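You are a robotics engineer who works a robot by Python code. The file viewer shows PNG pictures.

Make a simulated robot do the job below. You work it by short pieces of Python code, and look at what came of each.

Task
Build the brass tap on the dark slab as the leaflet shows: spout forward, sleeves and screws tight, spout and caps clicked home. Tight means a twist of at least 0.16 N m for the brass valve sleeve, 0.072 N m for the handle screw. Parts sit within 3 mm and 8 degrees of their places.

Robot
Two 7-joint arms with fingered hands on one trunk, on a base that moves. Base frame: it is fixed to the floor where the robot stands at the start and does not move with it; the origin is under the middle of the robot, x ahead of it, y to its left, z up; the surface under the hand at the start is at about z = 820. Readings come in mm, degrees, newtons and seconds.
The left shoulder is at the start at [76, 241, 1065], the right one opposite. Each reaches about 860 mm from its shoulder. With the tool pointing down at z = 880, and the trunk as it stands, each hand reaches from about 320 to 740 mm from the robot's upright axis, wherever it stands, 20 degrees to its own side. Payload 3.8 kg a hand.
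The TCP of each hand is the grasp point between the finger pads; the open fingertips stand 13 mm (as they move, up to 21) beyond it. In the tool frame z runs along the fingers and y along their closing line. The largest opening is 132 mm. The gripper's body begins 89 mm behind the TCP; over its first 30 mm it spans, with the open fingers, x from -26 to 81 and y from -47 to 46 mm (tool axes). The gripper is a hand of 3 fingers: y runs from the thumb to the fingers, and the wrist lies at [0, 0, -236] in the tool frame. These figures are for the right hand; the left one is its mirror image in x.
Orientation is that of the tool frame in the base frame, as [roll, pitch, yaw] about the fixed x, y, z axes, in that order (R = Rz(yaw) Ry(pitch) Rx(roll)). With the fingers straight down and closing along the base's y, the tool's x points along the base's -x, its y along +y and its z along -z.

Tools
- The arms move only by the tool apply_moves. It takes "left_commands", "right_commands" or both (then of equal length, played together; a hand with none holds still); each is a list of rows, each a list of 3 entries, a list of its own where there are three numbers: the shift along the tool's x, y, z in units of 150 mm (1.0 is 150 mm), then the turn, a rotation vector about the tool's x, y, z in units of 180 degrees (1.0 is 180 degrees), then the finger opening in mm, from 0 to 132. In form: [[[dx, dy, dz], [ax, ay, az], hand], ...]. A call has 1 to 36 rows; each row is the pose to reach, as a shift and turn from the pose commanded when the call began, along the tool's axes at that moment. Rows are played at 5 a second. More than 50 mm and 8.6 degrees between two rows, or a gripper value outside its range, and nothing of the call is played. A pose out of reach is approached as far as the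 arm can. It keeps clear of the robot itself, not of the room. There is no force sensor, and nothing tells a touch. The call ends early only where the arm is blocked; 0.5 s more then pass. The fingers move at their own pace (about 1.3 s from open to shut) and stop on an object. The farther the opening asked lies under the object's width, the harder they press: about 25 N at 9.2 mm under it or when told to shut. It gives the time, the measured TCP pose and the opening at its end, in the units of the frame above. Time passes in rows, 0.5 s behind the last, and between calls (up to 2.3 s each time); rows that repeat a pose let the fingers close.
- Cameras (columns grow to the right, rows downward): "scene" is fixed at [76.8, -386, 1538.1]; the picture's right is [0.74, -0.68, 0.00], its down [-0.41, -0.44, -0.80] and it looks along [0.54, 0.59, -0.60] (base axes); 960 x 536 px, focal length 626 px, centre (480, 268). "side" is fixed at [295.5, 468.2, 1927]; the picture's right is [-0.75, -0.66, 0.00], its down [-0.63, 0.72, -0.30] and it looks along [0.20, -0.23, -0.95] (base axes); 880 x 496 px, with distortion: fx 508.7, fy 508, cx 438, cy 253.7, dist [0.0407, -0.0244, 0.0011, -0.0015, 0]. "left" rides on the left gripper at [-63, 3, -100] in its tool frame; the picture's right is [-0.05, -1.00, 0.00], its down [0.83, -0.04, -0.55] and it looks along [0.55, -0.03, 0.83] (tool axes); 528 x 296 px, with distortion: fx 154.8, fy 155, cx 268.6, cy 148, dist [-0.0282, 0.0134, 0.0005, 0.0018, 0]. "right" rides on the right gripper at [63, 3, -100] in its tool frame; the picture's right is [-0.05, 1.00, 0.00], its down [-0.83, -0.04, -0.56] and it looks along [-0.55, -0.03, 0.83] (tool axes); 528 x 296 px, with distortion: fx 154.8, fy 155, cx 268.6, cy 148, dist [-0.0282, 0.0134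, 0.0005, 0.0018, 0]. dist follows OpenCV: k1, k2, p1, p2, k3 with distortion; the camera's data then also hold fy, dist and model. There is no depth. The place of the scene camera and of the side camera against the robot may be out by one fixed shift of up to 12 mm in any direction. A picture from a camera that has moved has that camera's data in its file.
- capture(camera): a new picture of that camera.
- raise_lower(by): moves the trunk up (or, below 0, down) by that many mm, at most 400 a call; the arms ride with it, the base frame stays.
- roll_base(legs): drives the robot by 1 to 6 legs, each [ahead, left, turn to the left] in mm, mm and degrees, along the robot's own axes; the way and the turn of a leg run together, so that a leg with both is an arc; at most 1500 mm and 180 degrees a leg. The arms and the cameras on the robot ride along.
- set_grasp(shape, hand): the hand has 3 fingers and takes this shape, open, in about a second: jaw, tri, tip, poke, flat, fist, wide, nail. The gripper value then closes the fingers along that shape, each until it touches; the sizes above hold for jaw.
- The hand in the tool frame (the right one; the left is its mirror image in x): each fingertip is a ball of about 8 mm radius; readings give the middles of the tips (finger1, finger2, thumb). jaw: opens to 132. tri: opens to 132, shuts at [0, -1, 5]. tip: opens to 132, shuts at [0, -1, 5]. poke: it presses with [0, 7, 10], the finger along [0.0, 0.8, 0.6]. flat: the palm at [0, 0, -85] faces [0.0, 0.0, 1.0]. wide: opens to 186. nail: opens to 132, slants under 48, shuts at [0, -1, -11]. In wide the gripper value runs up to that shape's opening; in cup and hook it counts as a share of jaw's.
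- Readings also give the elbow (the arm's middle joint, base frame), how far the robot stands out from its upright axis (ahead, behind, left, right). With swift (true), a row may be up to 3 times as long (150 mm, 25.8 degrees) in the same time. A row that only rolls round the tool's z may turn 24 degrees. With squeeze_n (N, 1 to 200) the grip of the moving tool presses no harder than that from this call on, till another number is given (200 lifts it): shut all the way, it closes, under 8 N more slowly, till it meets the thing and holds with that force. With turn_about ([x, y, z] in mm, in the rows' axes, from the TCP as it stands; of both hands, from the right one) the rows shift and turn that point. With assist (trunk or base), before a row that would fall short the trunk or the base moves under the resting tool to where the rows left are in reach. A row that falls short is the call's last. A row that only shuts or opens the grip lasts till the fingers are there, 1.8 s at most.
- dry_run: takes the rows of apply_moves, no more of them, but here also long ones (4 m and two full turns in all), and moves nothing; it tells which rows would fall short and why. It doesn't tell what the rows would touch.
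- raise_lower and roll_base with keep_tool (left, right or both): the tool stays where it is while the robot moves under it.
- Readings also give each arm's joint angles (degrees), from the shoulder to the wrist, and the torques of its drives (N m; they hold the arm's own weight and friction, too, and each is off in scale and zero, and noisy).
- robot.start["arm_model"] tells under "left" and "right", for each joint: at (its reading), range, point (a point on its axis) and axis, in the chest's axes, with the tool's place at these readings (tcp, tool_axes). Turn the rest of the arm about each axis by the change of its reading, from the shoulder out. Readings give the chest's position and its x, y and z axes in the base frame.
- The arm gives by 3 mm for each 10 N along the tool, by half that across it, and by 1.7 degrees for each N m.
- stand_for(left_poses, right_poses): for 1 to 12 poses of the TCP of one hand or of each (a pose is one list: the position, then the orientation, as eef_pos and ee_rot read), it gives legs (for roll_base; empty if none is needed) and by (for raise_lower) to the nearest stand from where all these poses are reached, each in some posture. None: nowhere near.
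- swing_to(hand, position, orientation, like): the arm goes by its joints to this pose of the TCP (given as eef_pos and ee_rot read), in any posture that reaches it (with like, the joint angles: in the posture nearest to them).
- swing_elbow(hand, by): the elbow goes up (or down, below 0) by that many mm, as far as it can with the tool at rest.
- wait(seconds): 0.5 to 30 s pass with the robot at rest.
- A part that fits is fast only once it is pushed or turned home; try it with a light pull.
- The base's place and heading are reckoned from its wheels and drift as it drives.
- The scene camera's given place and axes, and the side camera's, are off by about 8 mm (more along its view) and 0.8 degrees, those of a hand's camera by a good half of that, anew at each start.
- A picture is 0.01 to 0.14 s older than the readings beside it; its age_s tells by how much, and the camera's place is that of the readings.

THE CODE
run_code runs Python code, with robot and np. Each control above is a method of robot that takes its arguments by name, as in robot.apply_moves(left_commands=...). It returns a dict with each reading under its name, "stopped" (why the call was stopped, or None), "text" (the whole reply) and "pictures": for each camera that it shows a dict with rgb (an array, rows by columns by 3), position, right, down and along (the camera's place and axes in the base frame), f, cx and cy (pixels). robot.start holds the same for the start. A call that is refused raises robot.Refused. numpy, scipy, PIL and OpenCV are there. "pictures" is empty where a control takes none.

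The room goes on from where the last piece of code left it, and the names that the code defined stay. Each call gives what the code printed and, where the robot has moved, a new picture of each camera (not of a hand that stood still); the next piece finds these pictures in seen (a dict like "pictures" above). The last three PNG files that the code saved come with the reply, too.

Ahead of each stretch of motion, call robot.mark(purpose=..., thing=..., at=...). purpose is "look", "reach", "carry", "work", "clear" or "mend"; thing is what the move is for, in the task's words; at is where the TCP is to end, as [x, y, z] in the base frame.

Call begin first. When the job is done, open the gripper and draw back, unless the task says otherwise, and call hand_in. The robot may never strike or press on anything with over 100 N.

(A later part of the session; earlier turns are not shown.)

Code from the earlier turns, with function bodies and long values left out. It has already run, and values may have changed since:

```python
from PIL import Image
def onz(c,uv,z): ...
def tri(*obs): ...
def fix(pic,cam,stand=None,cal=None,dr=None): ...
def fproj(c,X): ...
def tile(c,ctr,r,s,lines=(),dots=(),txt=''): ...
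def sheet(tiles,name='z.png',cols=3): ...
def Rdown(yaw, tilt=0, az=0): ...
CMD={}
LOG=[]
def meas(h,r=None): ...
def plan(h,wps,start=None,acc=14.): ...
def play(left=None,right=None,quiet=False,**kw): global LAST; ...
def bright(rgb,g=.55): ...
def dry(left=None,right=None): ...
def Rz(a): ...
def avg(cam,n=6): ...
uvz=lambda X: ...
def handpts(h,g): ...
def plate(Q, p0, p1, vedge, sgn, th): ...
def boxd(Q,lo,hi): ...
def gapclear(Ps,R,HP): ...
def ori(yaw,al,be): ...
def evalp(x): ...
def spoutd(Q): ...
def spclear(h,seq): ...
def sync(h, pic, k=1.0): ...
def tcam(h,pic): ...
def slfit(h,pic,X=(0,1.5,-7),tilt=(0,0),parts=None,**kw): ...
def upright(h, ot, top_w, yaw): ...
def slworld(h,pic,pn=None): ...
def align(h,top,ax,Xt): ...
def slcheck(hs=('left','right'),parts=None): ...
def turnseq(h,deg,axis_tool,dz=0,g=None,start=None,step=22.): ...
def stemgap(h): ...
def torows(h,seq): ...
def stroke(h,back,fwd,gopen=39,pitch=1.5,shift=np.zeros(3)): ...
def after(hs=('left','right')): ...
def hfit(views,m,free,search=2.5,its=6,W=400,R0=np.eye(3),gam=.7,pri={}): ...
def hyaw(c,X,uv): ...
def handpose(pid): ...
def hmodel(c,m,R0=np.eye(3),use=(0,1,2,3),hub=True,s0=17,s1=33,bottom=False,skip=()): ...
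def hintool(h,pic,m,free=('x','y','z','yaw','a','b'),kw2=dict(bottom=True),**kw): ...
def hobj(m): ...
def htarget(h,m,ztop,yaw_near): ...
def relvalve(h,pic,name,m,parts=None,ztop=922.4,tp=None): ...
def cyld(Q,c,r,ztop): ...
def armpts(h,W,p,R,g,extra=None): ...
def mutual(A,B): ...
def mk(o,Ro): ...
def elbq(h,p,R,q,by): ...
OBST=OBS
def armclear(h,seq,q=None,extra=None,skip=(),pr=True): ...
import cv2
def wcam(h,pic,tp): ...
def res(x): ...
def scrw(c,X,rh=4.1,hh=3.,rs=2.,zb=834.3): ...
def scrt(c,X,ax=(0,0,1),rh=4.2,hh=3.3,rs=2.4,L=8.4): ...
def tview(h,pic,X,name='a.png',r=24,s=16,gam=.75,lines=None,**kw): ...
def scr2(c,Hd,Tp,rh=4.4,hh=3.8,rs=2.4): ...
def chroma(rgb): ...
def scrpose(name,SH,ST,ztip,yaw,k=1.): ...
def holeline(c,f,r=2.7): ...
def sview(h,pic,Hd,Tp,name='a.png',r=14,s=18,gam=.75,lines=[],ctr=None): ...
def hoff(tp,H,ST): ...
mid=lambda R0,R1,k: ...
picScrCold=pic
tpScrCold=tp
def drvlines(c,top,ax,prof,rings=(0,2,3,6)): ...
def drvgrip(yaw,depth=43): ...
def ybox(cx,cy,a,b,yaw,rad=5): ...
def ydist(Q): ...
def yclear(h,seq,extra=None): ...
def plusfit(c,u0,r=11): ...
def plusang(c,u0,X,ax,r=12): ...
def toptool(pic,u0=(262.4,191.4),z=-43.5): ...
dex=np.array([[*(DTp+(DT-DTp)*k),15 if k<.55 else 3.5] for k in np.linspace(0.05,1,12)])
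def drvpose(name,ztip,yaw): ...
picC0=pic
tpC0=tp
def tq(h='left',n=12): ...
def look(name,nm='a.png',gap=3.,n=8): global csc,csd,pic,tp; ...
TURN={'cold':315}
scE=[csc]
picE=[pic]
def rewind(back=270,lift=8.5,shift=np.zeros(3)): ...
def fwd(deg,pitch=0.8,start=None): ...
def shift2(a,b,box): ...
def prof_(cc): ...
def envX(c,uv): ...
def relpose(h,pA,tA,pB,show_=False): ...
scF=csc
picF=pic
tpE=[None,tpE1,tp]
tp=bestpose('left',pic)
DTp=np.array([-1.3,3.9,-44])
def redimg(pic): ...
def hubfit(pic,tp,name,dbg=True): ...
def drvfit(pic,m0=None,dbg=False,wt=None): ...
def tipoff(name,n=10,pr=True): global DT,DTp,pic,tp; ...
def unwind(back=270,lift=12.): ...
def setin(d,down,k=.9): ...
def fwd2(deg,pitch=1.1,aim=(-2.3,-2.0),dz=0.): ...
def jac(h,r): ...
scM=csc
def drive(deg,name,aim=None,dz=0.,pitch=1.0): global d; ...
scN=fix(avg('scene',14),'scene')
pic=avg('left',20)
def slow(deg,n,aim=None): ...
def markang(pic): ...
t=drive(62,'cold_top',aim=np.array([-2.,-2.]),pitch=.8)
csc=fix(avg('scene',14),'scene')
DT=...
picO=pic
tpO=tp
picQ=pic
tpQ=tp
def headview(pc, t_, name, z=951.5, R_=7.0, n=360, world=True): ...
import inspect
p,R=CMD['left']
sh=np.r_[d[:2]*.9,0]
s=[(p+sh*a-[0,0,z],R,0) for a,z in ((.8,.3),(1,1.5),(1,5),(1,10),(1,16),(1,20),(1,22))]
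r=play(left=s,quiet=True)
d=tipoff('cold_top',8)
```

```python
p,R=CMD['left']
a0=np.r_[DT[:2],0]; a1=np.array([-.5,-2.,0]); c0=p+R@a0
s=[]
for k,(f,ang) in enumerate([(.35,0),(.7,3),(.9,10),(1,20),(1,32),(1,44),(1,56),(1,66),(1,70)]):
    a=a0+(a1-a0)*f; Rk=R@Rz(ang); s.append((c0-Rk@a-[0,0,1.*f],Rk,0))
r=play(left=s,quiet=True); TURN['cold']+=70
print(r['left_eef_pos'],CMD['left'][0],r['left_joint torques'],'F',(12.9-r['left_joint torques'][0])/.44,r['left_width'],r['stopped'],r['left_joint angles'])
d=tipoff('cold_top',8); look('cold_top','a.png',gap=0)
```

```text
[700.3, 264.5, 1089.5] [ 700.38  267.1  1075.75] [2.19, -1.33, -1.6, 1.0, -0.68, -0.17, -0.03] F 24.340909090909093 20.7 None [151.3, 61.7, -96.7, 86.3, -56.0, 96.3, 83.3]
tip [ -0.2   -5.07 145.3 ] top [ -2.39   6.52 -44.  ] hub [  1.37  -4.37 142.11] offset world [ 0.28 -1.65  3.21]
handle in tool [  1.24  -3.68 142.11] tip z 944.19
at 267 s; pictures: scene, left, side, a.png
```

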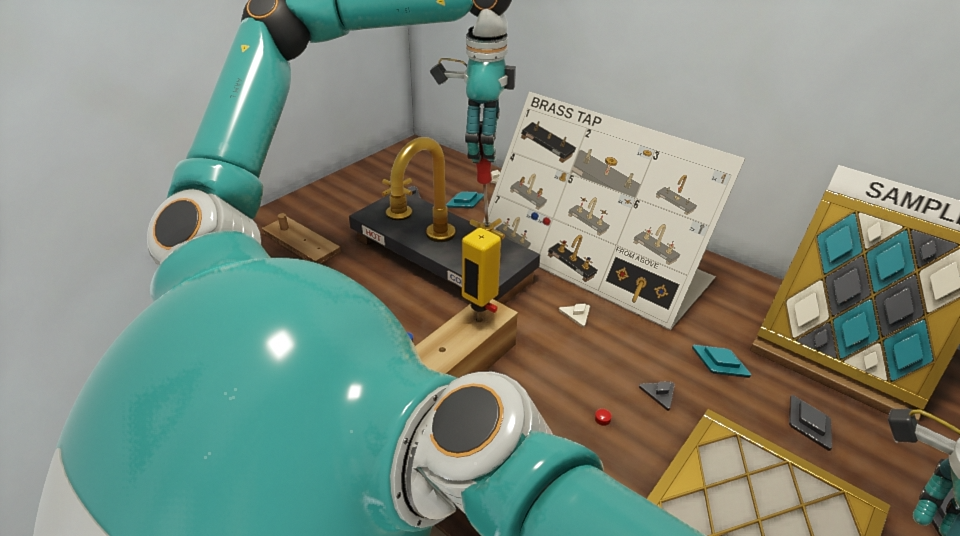

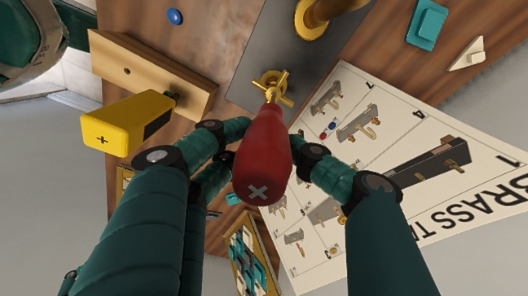

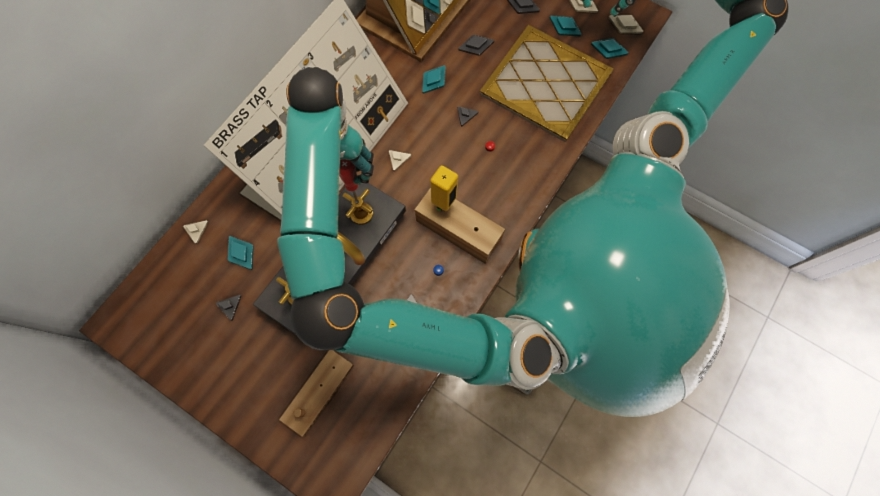

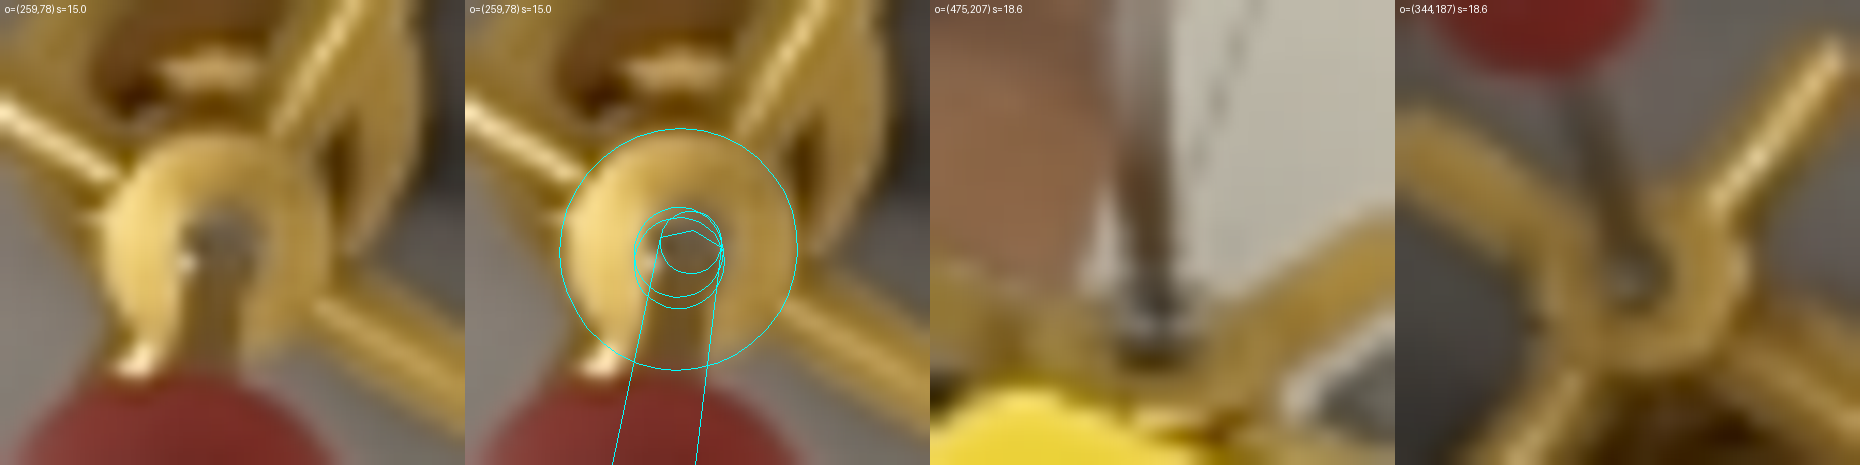

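```python
prev=None
for i,r in enumerate(LOG):
    if 'left_joint angles' not in r: continue
    q=r['left_joint angles'][6]; qr=r['right_joint angles'][6]
    if prev is not None and (abs(q-prev[0])>3 or abs(qr-prev[1])>3) and r['t']>60:
        print(i,r['t'],'L dq7 %.0f tq7 %.2f tq1 %.1f w %.1f z %.0f'%(q-prev[0],r['left_joint torques'][6],r['left_joint torques'][0],r['left_width'],r['left_eef_pos'][2]),'| R dq7 %.0f tq7 %.2f w %.1f z %.0f'%(qr-prev[1],r['right_joint torques'][6],r['right_width'],r['right_eef_pos'][2]))
    prev=(q,qr)
T=[robot.wait(seconds=.5)['left_joint torques'] for k in range(3)]; print(np.array(T))
```

```text
25 62.4 L dq7 0 tq7 -0.01 tq1 8.4 w 53.5 z 856 | R dq7 -17 tq7 0.09 w 46.9 z 856
28 70.5 L dq7 108 tq7 -0.05 tq1 11.3 w 24.4 z 984 | R dq7 -16 tq7 0.03 w 24.5 z 986
31 76.7 L dq7 0 tq7 -0.02 tq1 10.3 w 24.2 z 919 | R dq7 4 tq7 0.17 w 44.4 z 922
32 82.1 L dq7 -303 tq7 0.03 tq1 11.2 w 23.6 z 919 | R dq7 310 tq7 0.11 w 24.6 z 918
35 109.3 L dq7 97 tq7 -0.16 tq1 11.7 w 23.8 z 915 | R dq7 -91 tq7 0.52 w 22.4 z 916
36 110.6 L dq7 -25 tq7 -0.37 tq1 11.4 w 23.5 z 915 | R dq7 0 tq7 0.38 w 23.0 z 916
37 114.6 L dq7 -1 tq7 -0.02 tq1 10.9 w 43.2 z 914 | R dq7 -5 tq7 0.06 w 50.2 z 884
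41 123.1 L dq7 0 tq7 -0.01 tq1 10.4 w 43.2 z 914 | R dq7 -35 tq7 0.04 w 29.7 z 985
47 133.9 L dq7 32 tq7 0.04 tq1 10.9 w 49.0 z 876 | R dq7 -24 tq7 0.12 w 46.6 z 981
49 142.3 L dq7 -40 tq7 -0.01 tq1 11.4 w 27.6 z 970 | R dq7 0 tq7 0.06 w 46.6 z 981
54 148.6 L dq7 -11 tq7 0.00 tq1 9.7 w 131.1 z 941 | R dq7 0 tq7 0.10 w 46.6 z 982
55 151.4 L dq7 39 tq7 -0.06 tq1 3.4 w 23.2 z 873 | R dq7 0 tq7 0.15 w 46.6 z 982
59 158.3 L dq7 77 tq7 -0.07 tq1 10.4 w 0.0 z 978 | R dq7 0 tq7 0.12 w 46.6 z 982
64 165.4 L dq7 -51 tq7 0.05 tq1 3.3 w 15.8 z 861 | R dq7 0 tq7 0.07 w 46.6 z 982
68 173.0 L dq7 134 tq7 0.04 tq1 13.4 w 0.0 z 977 | R dq7 0 tq7 0.10 w 46.6 z 982
73 180.2 L dq7 45 tq7 -0.05 tq1 9.4 w 42.3 z 1037 | R dq7 0 tq7 0.07 w 46.6 z 982
74 182.8 L dq7 4 tq7 0.06 tq1 10.2 w 18.5 z 974 | R dq7 0 tq7 0.10 w 46.6 z 982
75 184.6 L dq7 -5 tq7 0.04 tq1 10.1 w 18.3 z 1063 | R dq7 0 tq7 0.06 w 46.6 z 982
76 187.4 L dq7 7 tq7 0.04 tq1 12.9 w 18.1 z 1107 | R dq7 0 tq7 0.12 w 46.6 z 982
78 191.8 L dq7 -313 tq7 -0.01 tq1 10.3 w 18.4 z 1097 | R dq7 0 tq7 0.09 w 46.6 z 982
79 195.9 L dq7 263 tq7 0.05 tq1 10.0 w 18.4 z 1097 | R dq7 0 tq7 0.07 w 46.6 z 982
80 199.0 L dq7 -263 tq7 -0.07 tq1 10.3 w 18.5 z 1096 | R dq7 0 tq7 0.06 w 46.6 z 982
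81 202.3 L dq7 262 tq7 0.05 tq1 12.9 w 18.5 z 1105 | R dq7 0 tq7 -0.01 w 46.6 z 982
83 206.8 L dq7 -261 tq7 0.00 tq1 8.6 w 18.8 z 1096 | R dq7 0 tq7 0.08 w 46.6 z 982
84 210.9 L dq7 261 tq7 0.01 tq1 6.1 w 18.8 z 1098 | R dq7 0 tq7 0.09 w 46.6 z 980
88 216.8 L dq7 -262 tq7 -0.07 tq1 7.4 w 19.3 z 1095 | R dq7 0 tq7 0.06 w 46.6 z 981
89 220.2 L dq7 262 tq7 -0.01 tq1 12.9 w 19.1 z 1100 | R dq7 0 tq7 0.13 w 46.6 z 981
91 223.8 L dq7 -153 tq7 0.03 tq1 9.2 w 19.2 z 1094 | R dq7 0 tq7 0.03 w 46.6 z 982
92 225.5 L dq7 -110 tq7 -0.05 tq1 7.2 w 19.1 z 1095 | R dq7 0 tq7 0.12 w 46.6 z 982
93 228.9 L dq7 262 tq7 0.01 tq1 12.8 w 18.9 z 1100 | R dq7 0 tq7 0.16 w 46.6 z 982
95 232.2 L dq7 -163 tq7 -0.04 tq1 7.0 w 19.1 z 1093 | R dq7 0 tq7 0.09 w 46.6 z 982
96 233.9 L dq7 -100 tq7 -0.05 tq1 7.5 w 19.1 z 1094 | R dq7 0 tq7 0.19 w 46.6 z 982
97 237.3 L dq7 262 tq7 0.04 tq1 12.8 w 18.7 z 1099 | R dq7 0 tq7 0.16 w 46.6 z 982
99 239.8 L dq7 -51 tq7 -0.03 tq1 7.5 w 19.4 z 1093 | R dq7 0 tq7 0.08 w 46.6 z 981
100 240.8 L dq7 -53 tq7 -0.06 tq1 7.1 w 19.4 z 1092 | R dq7 0 tq7 0.07 w 46.6 z 981
101 241.7 L dq7 -54 tq7 -0.05 tq1 7.3 w 19.4 z 1094 | R dq7 0 tq7 0.09 w 46.6 z 981
102 242.8 L dq7 -52 tq7 -0.04 tq1 7.2 w 19.5 z 1093 | R dq7 0 tq7 0.14 w 46.6 z 981
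103 243.9 L dq7 -52 tq7 -0.05 tq1 7.6 w 19.5 z 1092 | R dq7 0 tq7 0.08 w 46.6 z 981
104 247.4 L dq7 262 tq7 -0.07 tq1 12.9 w 18.9 z 1098 | R dq7 0 tq7 0.15 w 46.6 z 981
106 249.6 L dq7 -46 tq7 -0.07 tq1 6.0 w 18.9 z 1091 | R dq7 0 tq7 0.07 w 46.6 z 982
107 250.7 L dq7 -48 tq7 -0.05 tq1 6.1 w 18.7 z 1092 | R dq7 0 tq7 0.14 w 46.6 z 982
108 251.6 L dq7 -48 tq7 -0.05 tq1 6.4 w 19.0 z 1092 | R dq7 0 tq7 0.02 w 46.6 z 982
110 254.8 L dq7 -39 tq7 0.01 tq1 2.6 w 19.8 z 1091 | R dq7 0 tq7 0.03 w 46.6 z 982
111 255.7 L dq7 -9 tq7 -0.06 tq1 2.8 w 19.8 z 1091 | R dq7 0 tq7 0.09 w 46.6 z 982
112 256.6 L dq7 -9 tq7 -0.02 tq1 3.3 w 19.8 z 1091 | R dq7 0 tq7 0.07 w 46.6 z 981
113 258.1 L dq7 -62 tq7 0.03 tq1 3.0 w 19.7 z 1091 | R dq7 0 tq7 0.07 w 46.6 z 981
114 261.7 L dq7 261 tq7 -0.05 tq1 12.7 w 18.9 z 1100 | R dq7 0 tq7 0.16 w 46.6 z 981
115 262.6 L dq7 44 tq7 0.03 tq1 12.6 w 18.9 z 1100 | R dq7 0 tq7 0.06 w 46.6 z 981
117 266.4 L dq7 -65 tq7 -0.03 tq1 2.2 w 20.7 z 1090 | R dq7 0 tq7 0.00 w 46.6 z 982
[[ 2.25 -1.81 -1.81  0.86 -0.65 -0.14  0.01]
 [ 2.62 -1.49 -1.67  0.82 -0.58 -0.12  0.02]
 [ 2.46 -1.56 -1.73  0.83 -0.64 -0.17 -0.02]]
at 268 s; pictures: scene, side
```

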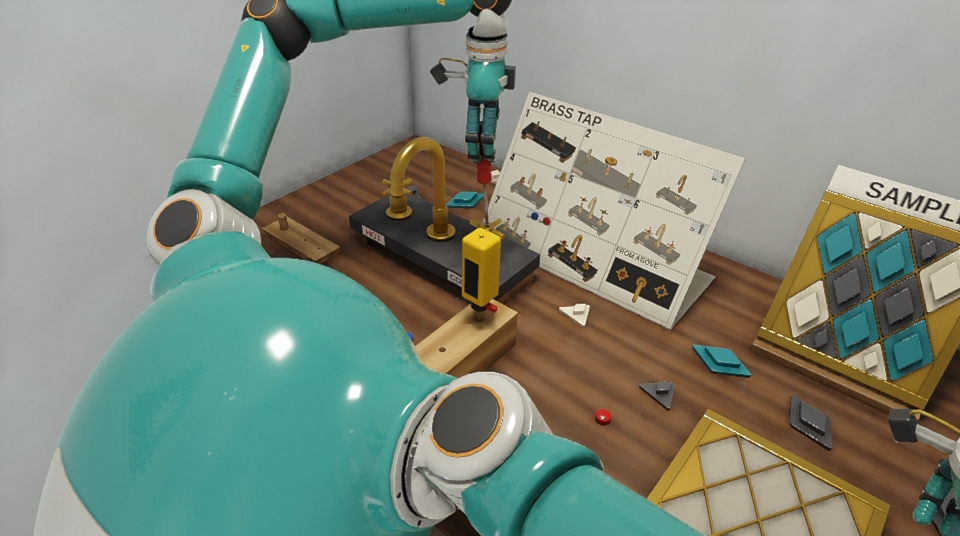

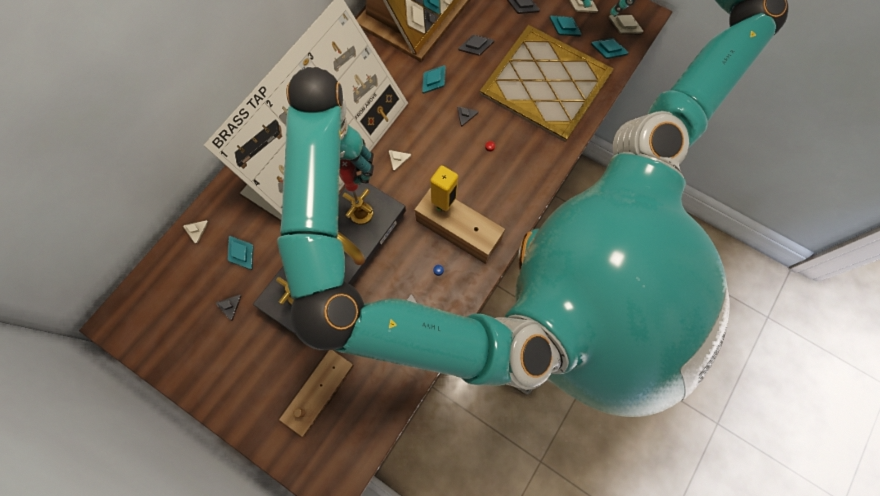

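```python
print(OBST); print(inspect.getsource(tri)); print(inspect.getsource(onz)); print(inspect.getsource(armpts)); print(type(dex), getattr(dex,'shape',None)); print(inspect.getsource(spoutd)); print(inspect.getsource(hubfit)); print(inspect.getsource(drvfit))
csc=fix(avg('scene',12),'scene'); csd=fix(avg('side',6),'side')
im=Image.fromarray(csc['rgb']).crop((490,85,760,330)).resize((270*6,245*6),Image.LANCZOS); im.save('a.png')
```

```text
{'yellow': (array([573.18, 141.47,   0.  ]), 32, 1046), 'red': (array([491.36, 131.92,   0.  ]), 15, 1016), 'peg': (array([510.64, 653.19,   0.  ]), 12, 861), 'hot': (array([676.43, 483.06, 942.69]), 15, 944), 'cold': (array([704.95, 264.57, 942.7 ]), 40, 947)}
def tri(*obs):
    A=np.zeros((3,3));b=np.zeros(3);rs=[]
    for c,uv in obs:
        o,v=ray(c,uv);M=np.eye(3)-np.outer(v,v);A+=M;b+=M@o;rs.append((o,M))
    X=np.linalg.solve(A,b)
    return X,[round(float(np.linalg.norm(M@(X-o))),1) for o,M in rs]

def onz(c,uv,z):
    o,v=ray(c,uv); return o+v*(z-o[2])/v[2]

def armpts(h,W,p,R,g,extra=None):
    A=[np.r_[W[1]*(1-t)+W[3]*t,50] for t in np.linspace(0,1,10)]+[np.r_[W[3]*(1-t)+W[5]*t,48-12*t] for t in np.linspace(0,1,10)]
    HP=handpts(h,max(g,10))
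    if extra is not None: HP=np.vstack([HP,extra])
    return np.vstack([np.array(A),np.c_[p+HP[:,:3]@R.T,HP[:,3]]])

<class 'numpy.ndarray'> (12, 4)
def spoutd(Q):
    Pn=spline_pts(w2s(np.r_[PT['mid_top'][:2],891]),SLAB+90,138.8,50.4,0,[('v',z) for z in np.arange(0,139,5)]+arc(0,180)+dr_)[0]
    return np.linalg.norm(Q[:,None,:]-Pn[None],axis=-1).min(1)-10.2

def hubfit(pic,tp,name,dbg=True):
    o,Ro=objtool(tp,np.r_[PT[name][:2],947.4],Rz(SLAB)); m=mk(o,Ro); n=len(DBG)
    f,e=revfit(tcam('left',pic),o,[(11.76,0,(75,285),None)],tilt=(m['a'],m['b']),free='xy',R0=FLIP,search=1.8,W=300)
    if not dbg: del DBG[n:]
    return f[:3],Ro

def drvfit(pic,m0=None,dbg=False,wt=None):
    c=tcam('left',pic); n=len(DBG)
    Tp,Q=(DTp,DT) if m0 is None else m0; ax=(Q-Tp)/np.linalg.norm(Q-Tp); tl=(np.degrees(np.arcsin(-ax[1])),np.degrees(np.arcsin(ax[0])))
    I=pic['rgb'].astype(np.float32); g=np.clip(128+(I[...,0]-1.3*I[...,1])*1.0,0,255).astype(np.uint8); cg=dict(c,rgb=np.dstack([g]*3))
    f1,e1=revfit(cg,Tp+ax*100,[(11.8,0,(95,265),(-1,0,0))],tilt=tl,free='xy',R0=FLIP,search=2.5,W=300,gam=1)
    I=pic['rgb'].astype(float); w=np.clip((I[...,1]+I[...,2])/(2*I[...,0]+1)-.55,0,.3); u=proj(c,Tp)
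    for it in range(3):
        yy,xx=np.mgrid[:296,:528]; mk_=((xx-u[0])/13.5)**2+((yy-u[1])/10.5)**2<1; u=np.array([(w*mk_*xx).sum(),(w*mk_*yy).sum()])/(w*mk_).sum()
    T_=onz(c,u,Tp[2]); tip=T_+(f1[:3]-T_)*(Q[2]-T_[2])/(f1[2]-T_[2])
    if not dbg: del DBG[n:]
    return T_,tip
at 268 s; pictures: a.png
```

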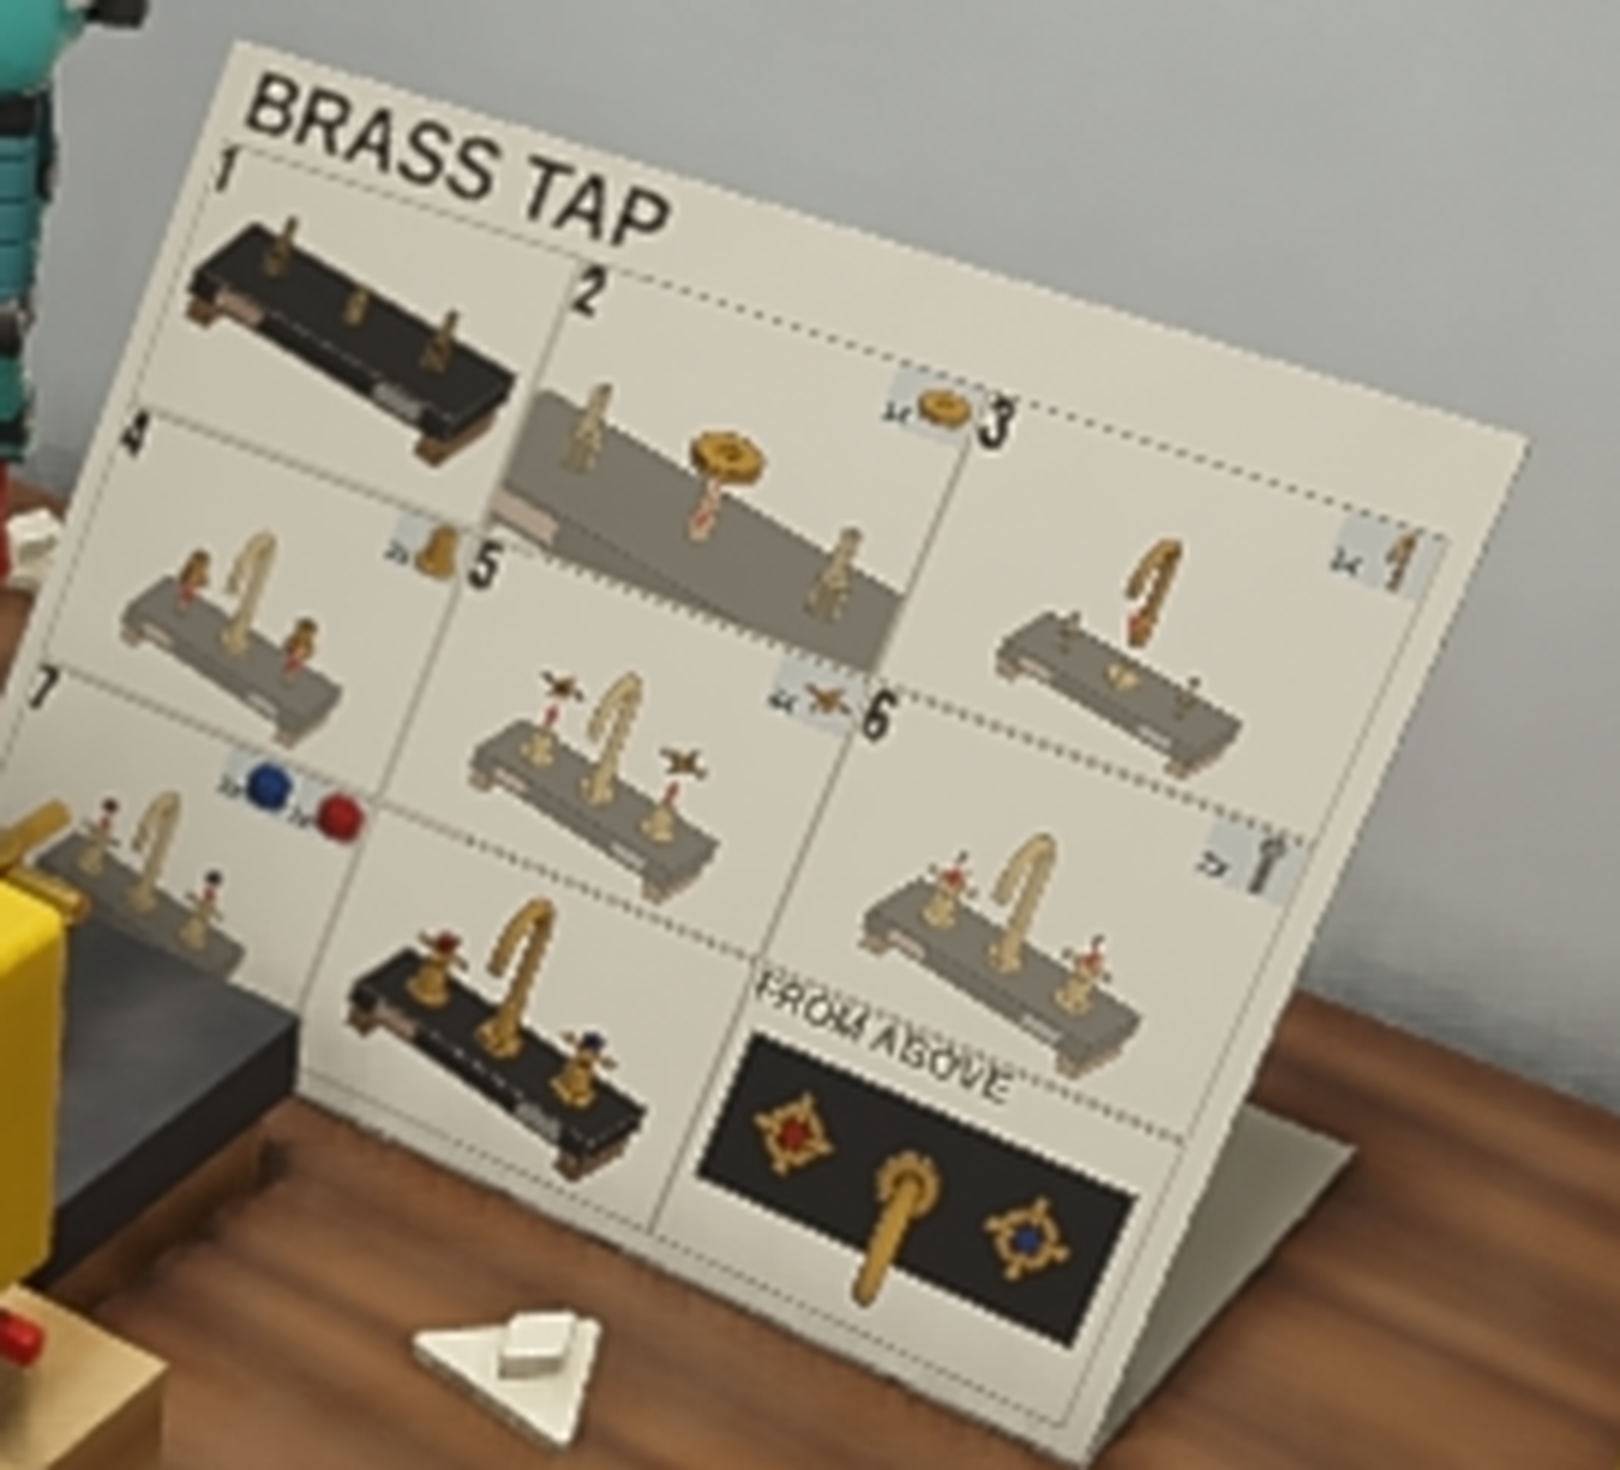

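```python
TLc=tri((csc,(529.5,91.7)),(csd,(206,146))); BRc=tri((csc,(670.8,329.3)),(csd,(407,104))); TRc=tri((csc,(744.7,158.3)),(csd,(342,-3)))
print(TLc,BRc,TRc)
p,R=CMD['left']
DT=np.array([-1.0,-4.5,145.3])
ph,Rh=drvpose('hot_top',962,305); print(ph)
pm=meas('left')[0]
wps=[dict(p=[p[0],p[1]-1.5,1092],v=10,b=3),dict(p=[p[0],p[1]-1.5,1112],v=20,b=10),dict(p=[738,375,1135],R=Rdown(262),b=50),dict(p=ph+[0,0,22],R=Rdown(300),b=20),dict(p=ph,R=Rh,v=15)]
s=plan('left',wps)
dex2=np.array([np.r_[DTp+(DT-DTp)*t,13 if t<.55 else 3.5] for t in np.linspace(0,1,14)])
AP,q=armclear('left',s,extra=dex2,skip=('red','cold','hot'))
print([round(x[0][2]) for x in s]); print(spclear('left',s))
dry(left=s)
```

```text
(array([ 931.13,  394.02, 1084.75]), [1.4, 1.4]) (array([843.62, -38.75, 821.09]), [1.7, 1.7]) (array([ 983.52,  -19.86, 1084.63]), [3.2, 3.2])
[ 679.83  479.95 1107.3 ]
left 17 rows {'yellow': (120, 0), 'peg': (244, 16), 'spout': (23, 9), 'wall': (164, 16)} ikerr 0.0 
   end elbow [ 403.  559. 1261.] q [ 160.   82. -114.   81.  -60.  103.  146.] 
   qmin [ 151.   60. -114.   71.  -60.   96.   82.] qmax [161.  82. -96.  87. -55. 106. 146.]
[1082, 1092, 1107, 1114, 1118, 1121, 1125, 1128, 1131, 1133, 1133, 1132, 1131, 1130, 1125, 1113, 1107]
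[83. 86. 90. 84. 74. 67. 63. 59. 56. 54. 52. 53. 59. 70. 77. 74. 72.]
every row is in reach
at 268 s; pictures: scene, side
```

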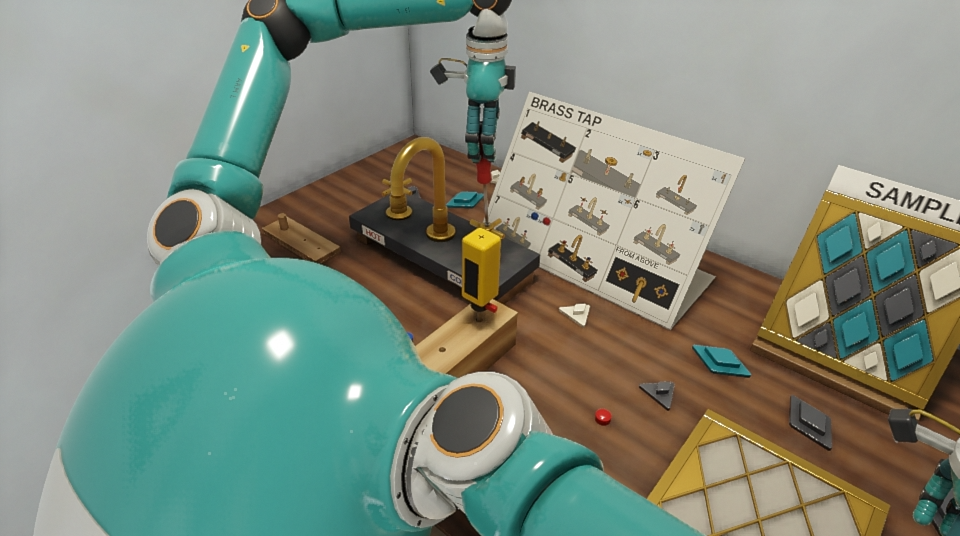

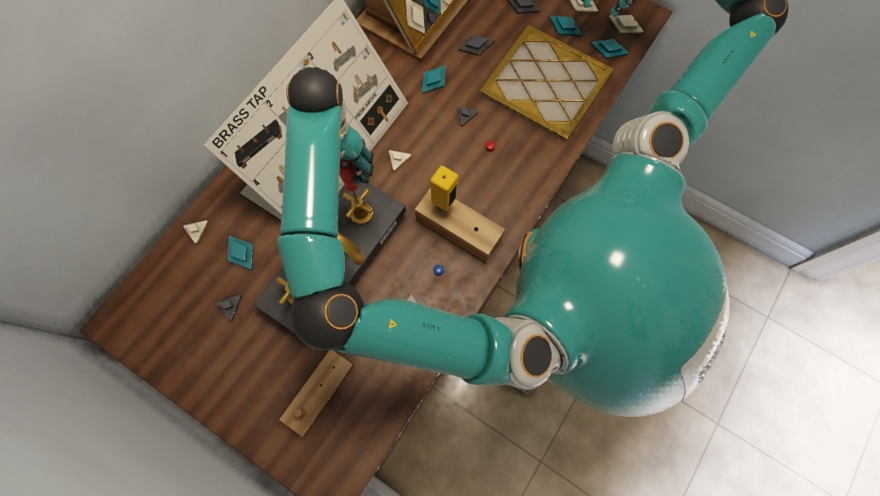

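```python
wps[2]['p']=[743,375,1128]; wps[3]['p']=ph+[0,0,16]
s=plan('left',wps); AP,q=armclear('left',s,extra=dex2,skip=('red','cold','hot'))
if dry(left=s):
    robot.mark(purpose='carry',thing='screwdriver to the hot handle screw',at=list(map(float,ph)))
    r=play(left=s)
    d=tipoff('hot_top',10); look('hot_top','a.png',gap=3); print(r['left_joint torques'])
```

```text
left 17 rows {'yellow': (119, 0), 'peg': (244, 16), 'spout': (24, 9), 'wall': (164, 16)} ikerr 0.0 
   end elbow [ 403.  559. 1261.] q [ 160.   82. -114.   81.  -60.  103.  146.] 
   qmin [ 151.   60. -114.   71.  -60.   96.   82.] qmax [161.  82. -96.  87. -55. 105. 146.]
every row is in reach
left t=272.0 p=[ 679.1  480.  1106.9] err=[-0.73  0.05 -0.4 ] rerr=[0.05, 0.28, -0.0] w=19.0 elb=[404.4, 561.1, 1259.4]
   q=[158.8, 82.8, -111.1, 81.2, -61.2, 104.3, 146.5] tips=[[-12.5, 20.5, 5.0], [11.7, 12.8, 4.3], [-0.1, -14.1, 3.2]]
   tq=[10.36, -3.84, 5.43, -2.02, -0.06, 0.06, 0.04]
tip [  0.51  -5.41 145.3 ] top [ -4.48   5.88 -44.  ] hub [ -1.06  -2.81 158.92] offset world [  0.16  -3.01 -13.62]
handle in tool [ -0.32  -2.48 158.92] tip z 961.02
[10.36, -3.84, 5.43, -2.02, -0.06, 0.06, 0.04]
at 272 s; pictures: scene, left, side, a.png
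```

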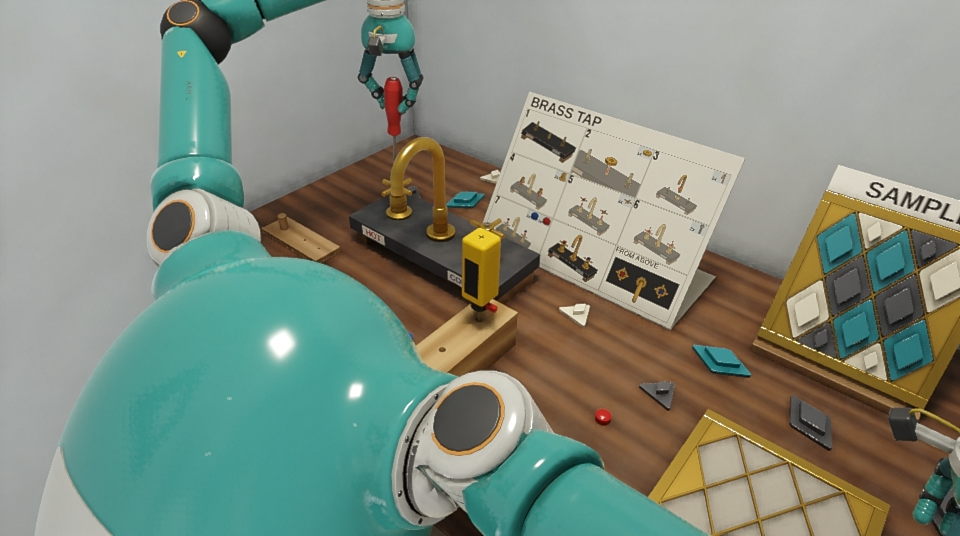

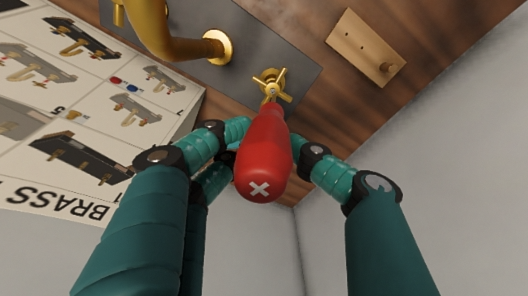

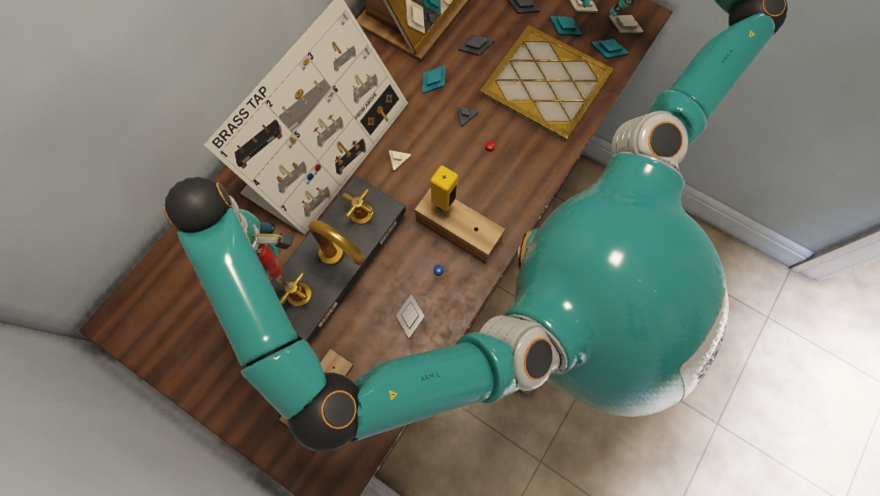

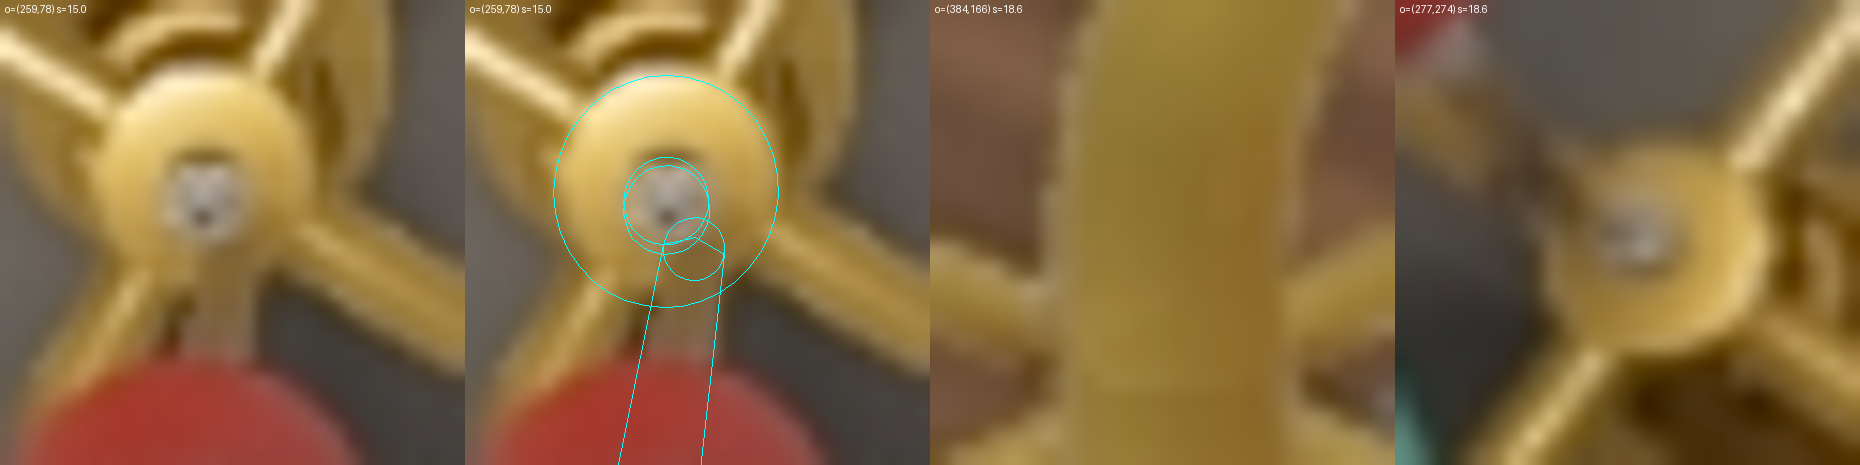

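```python
picHot0,tpHot0,csdHot0,cscHot0=pic,tp,csd,csc
T0=np.mean([robot.wait(seconds=.5)['left_joint torques'] for k in range(1)]+[r['left_joint torques']],0)
p,R=CMD['left']; sh=np.array([0.5,-2.9,0])
robot.mark(purpose='work',thing='handle screw (hot): drive in clockwise',at=list(map(float,p+sh-[0,0,12])))
s=[(p+sh*a-[0,0,z],R,0) for a,z in ((.8,1.5),(1,4.5),(1,9),(1,13),(1,16.5),(1,18.5))]
r=play(left=s); print(np.array(r['left_joint torques'])-T0)
d=tipoff('hot_top',10); look('hot_top','a.png',gap=3)
```

```text
left t=273.9 p=[ 680.8  475.2 1094.8] err=[ 0.47 -1.85  6.  ] rerr=[-0.02, -0.14, -0.0] w=19.0 elb=[406.7, 564.0, 1252.4]
   q=[157.6, 83.4, -110.9, 83.7, -61.4, 102.1, 147.8] tips=[[-12.5, 20.5, 5.0], [11.7, 13.9, 4.2], [-0.1, -14.1, 3.2]]
   tq=[5.97, -3.43, 2.72, -0.68, -0.13, 0.07, 0.05]
[-4.42  0.54 -2.76  1.44 -0.08  0.01  0.04]
tip [  0.19  -8.47 145.3 ] top [ -3.82   8.03 -44.  ] hub [  0.76  -8.8  146.54] offset world [ 0.28  0.6  -1.24]
handle in tool [  1.03  -8.68 146.54] tip z 948.64
at 274 s; pictures: scene, left, side, a.png
```

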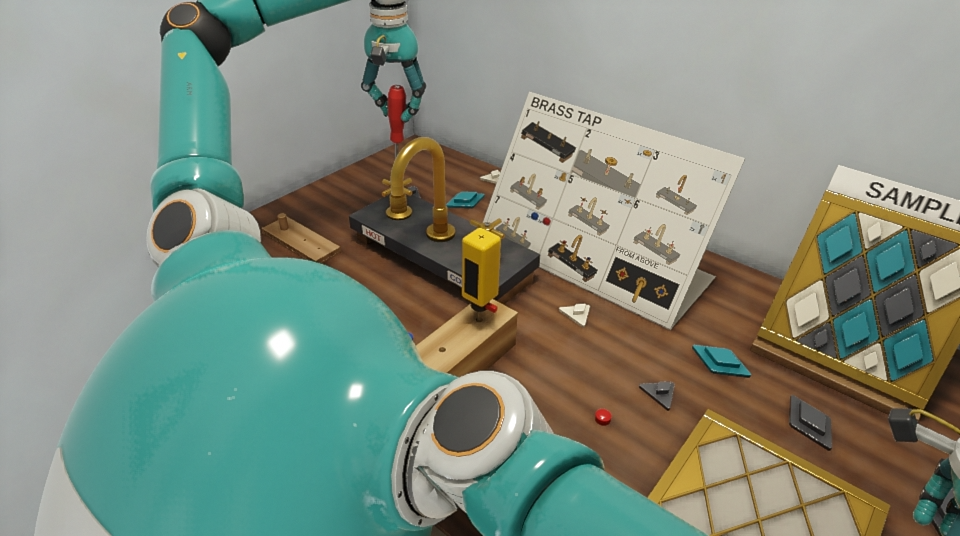

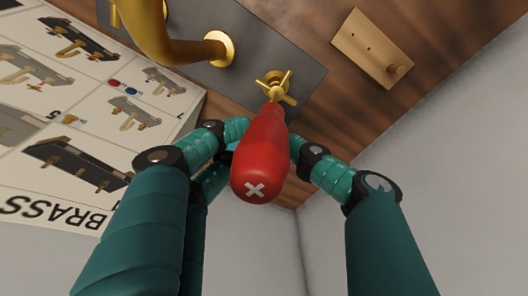

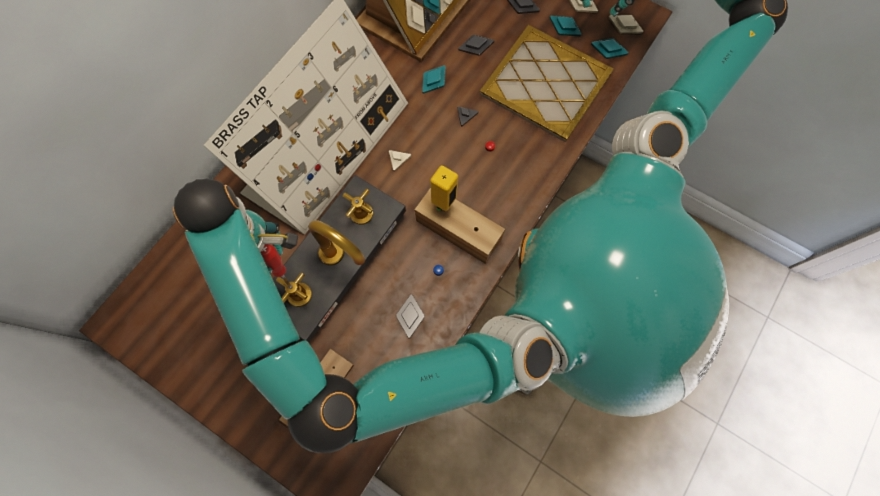

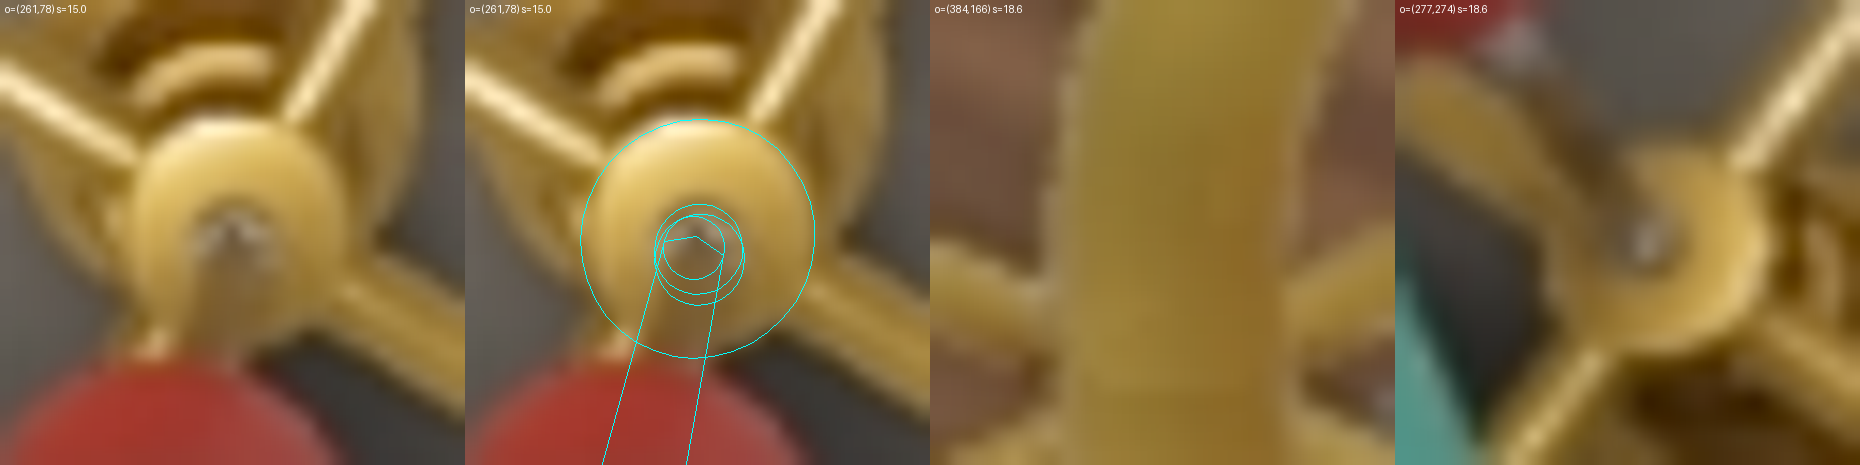

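```python
def stroke(deg,a1,dz=0.,pitch=1.,pre=((.3,2),(.62,8),(.88,16),(1,24))):
    p,R=CMD['left']; a0=np.r_[DT[:2],0]; a1=np.r_[a1,0]; c0=p+R@a0; s=[]
    for f,ang in pre:
        a=a0+(a1-a0)*f; Rk=R@Rz(ang); s.append((c0-Rk@a+[0,0,dz*f],Rk,0))
    rest=deg-pre[-1][1]; n=int(np.ceil(rest/23.5+.5)); w=np.ones(n); w[-1]=.5
    for t in np.cumsum(w)/w.sum():
        Rk=R@Rz(pre[-1][1]+rest*t); s.append((c0-Rk@a1+[0,0,dz-pitch*deg/360*t],Rk,0))
    return s
def rep(r,n=3):
    T=np.array([r['left_joint torques']]+[robot.wait(seconds=.5)['left_joint torques'] for k in range(n)])
    print('turn',TURN,'q7',r['left_joint angles'][6],'tq7',T[:,6],'mean %.3f'%T[:,6].mean(),'F %.1f'%((T0[0]-T[:,0].mean())/.40),'z',r['left_eef_pos'][2],'err',np.round(np.array(r['left_eef_pos'])-CMD['left'][0],1),r['stopped'])
s=stroke(300,[-1.5,-0.5],dz=-1.5); print(spclear('left',s).min())
r=play(left=s,quiet=True); TURN['hot']=300; rep(r,1)
d=tipoff('hot_top',10); look('hot_top','a.png',gap=2.3)
```

```text
62.0
turn {'cold': 2275, 'hot': 300} q7 -149.0 tq7 [-0.06 -0.03] mean -0.045 F 14.6 z 1093.2 err [ 0.3 -1.8  6.7] None
tip [ -1.49  -2.87 145.3 ] top [ -2.79   5.56 -44.  ] hub [ -0.03  -2.72 146.02] offset world [ 0.03  1.47 -0.72]
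handle in tool [ -0.46  -2.42 146.02] tip z 948.12
at 278 s; pictures: scene, left, side, a.png
```

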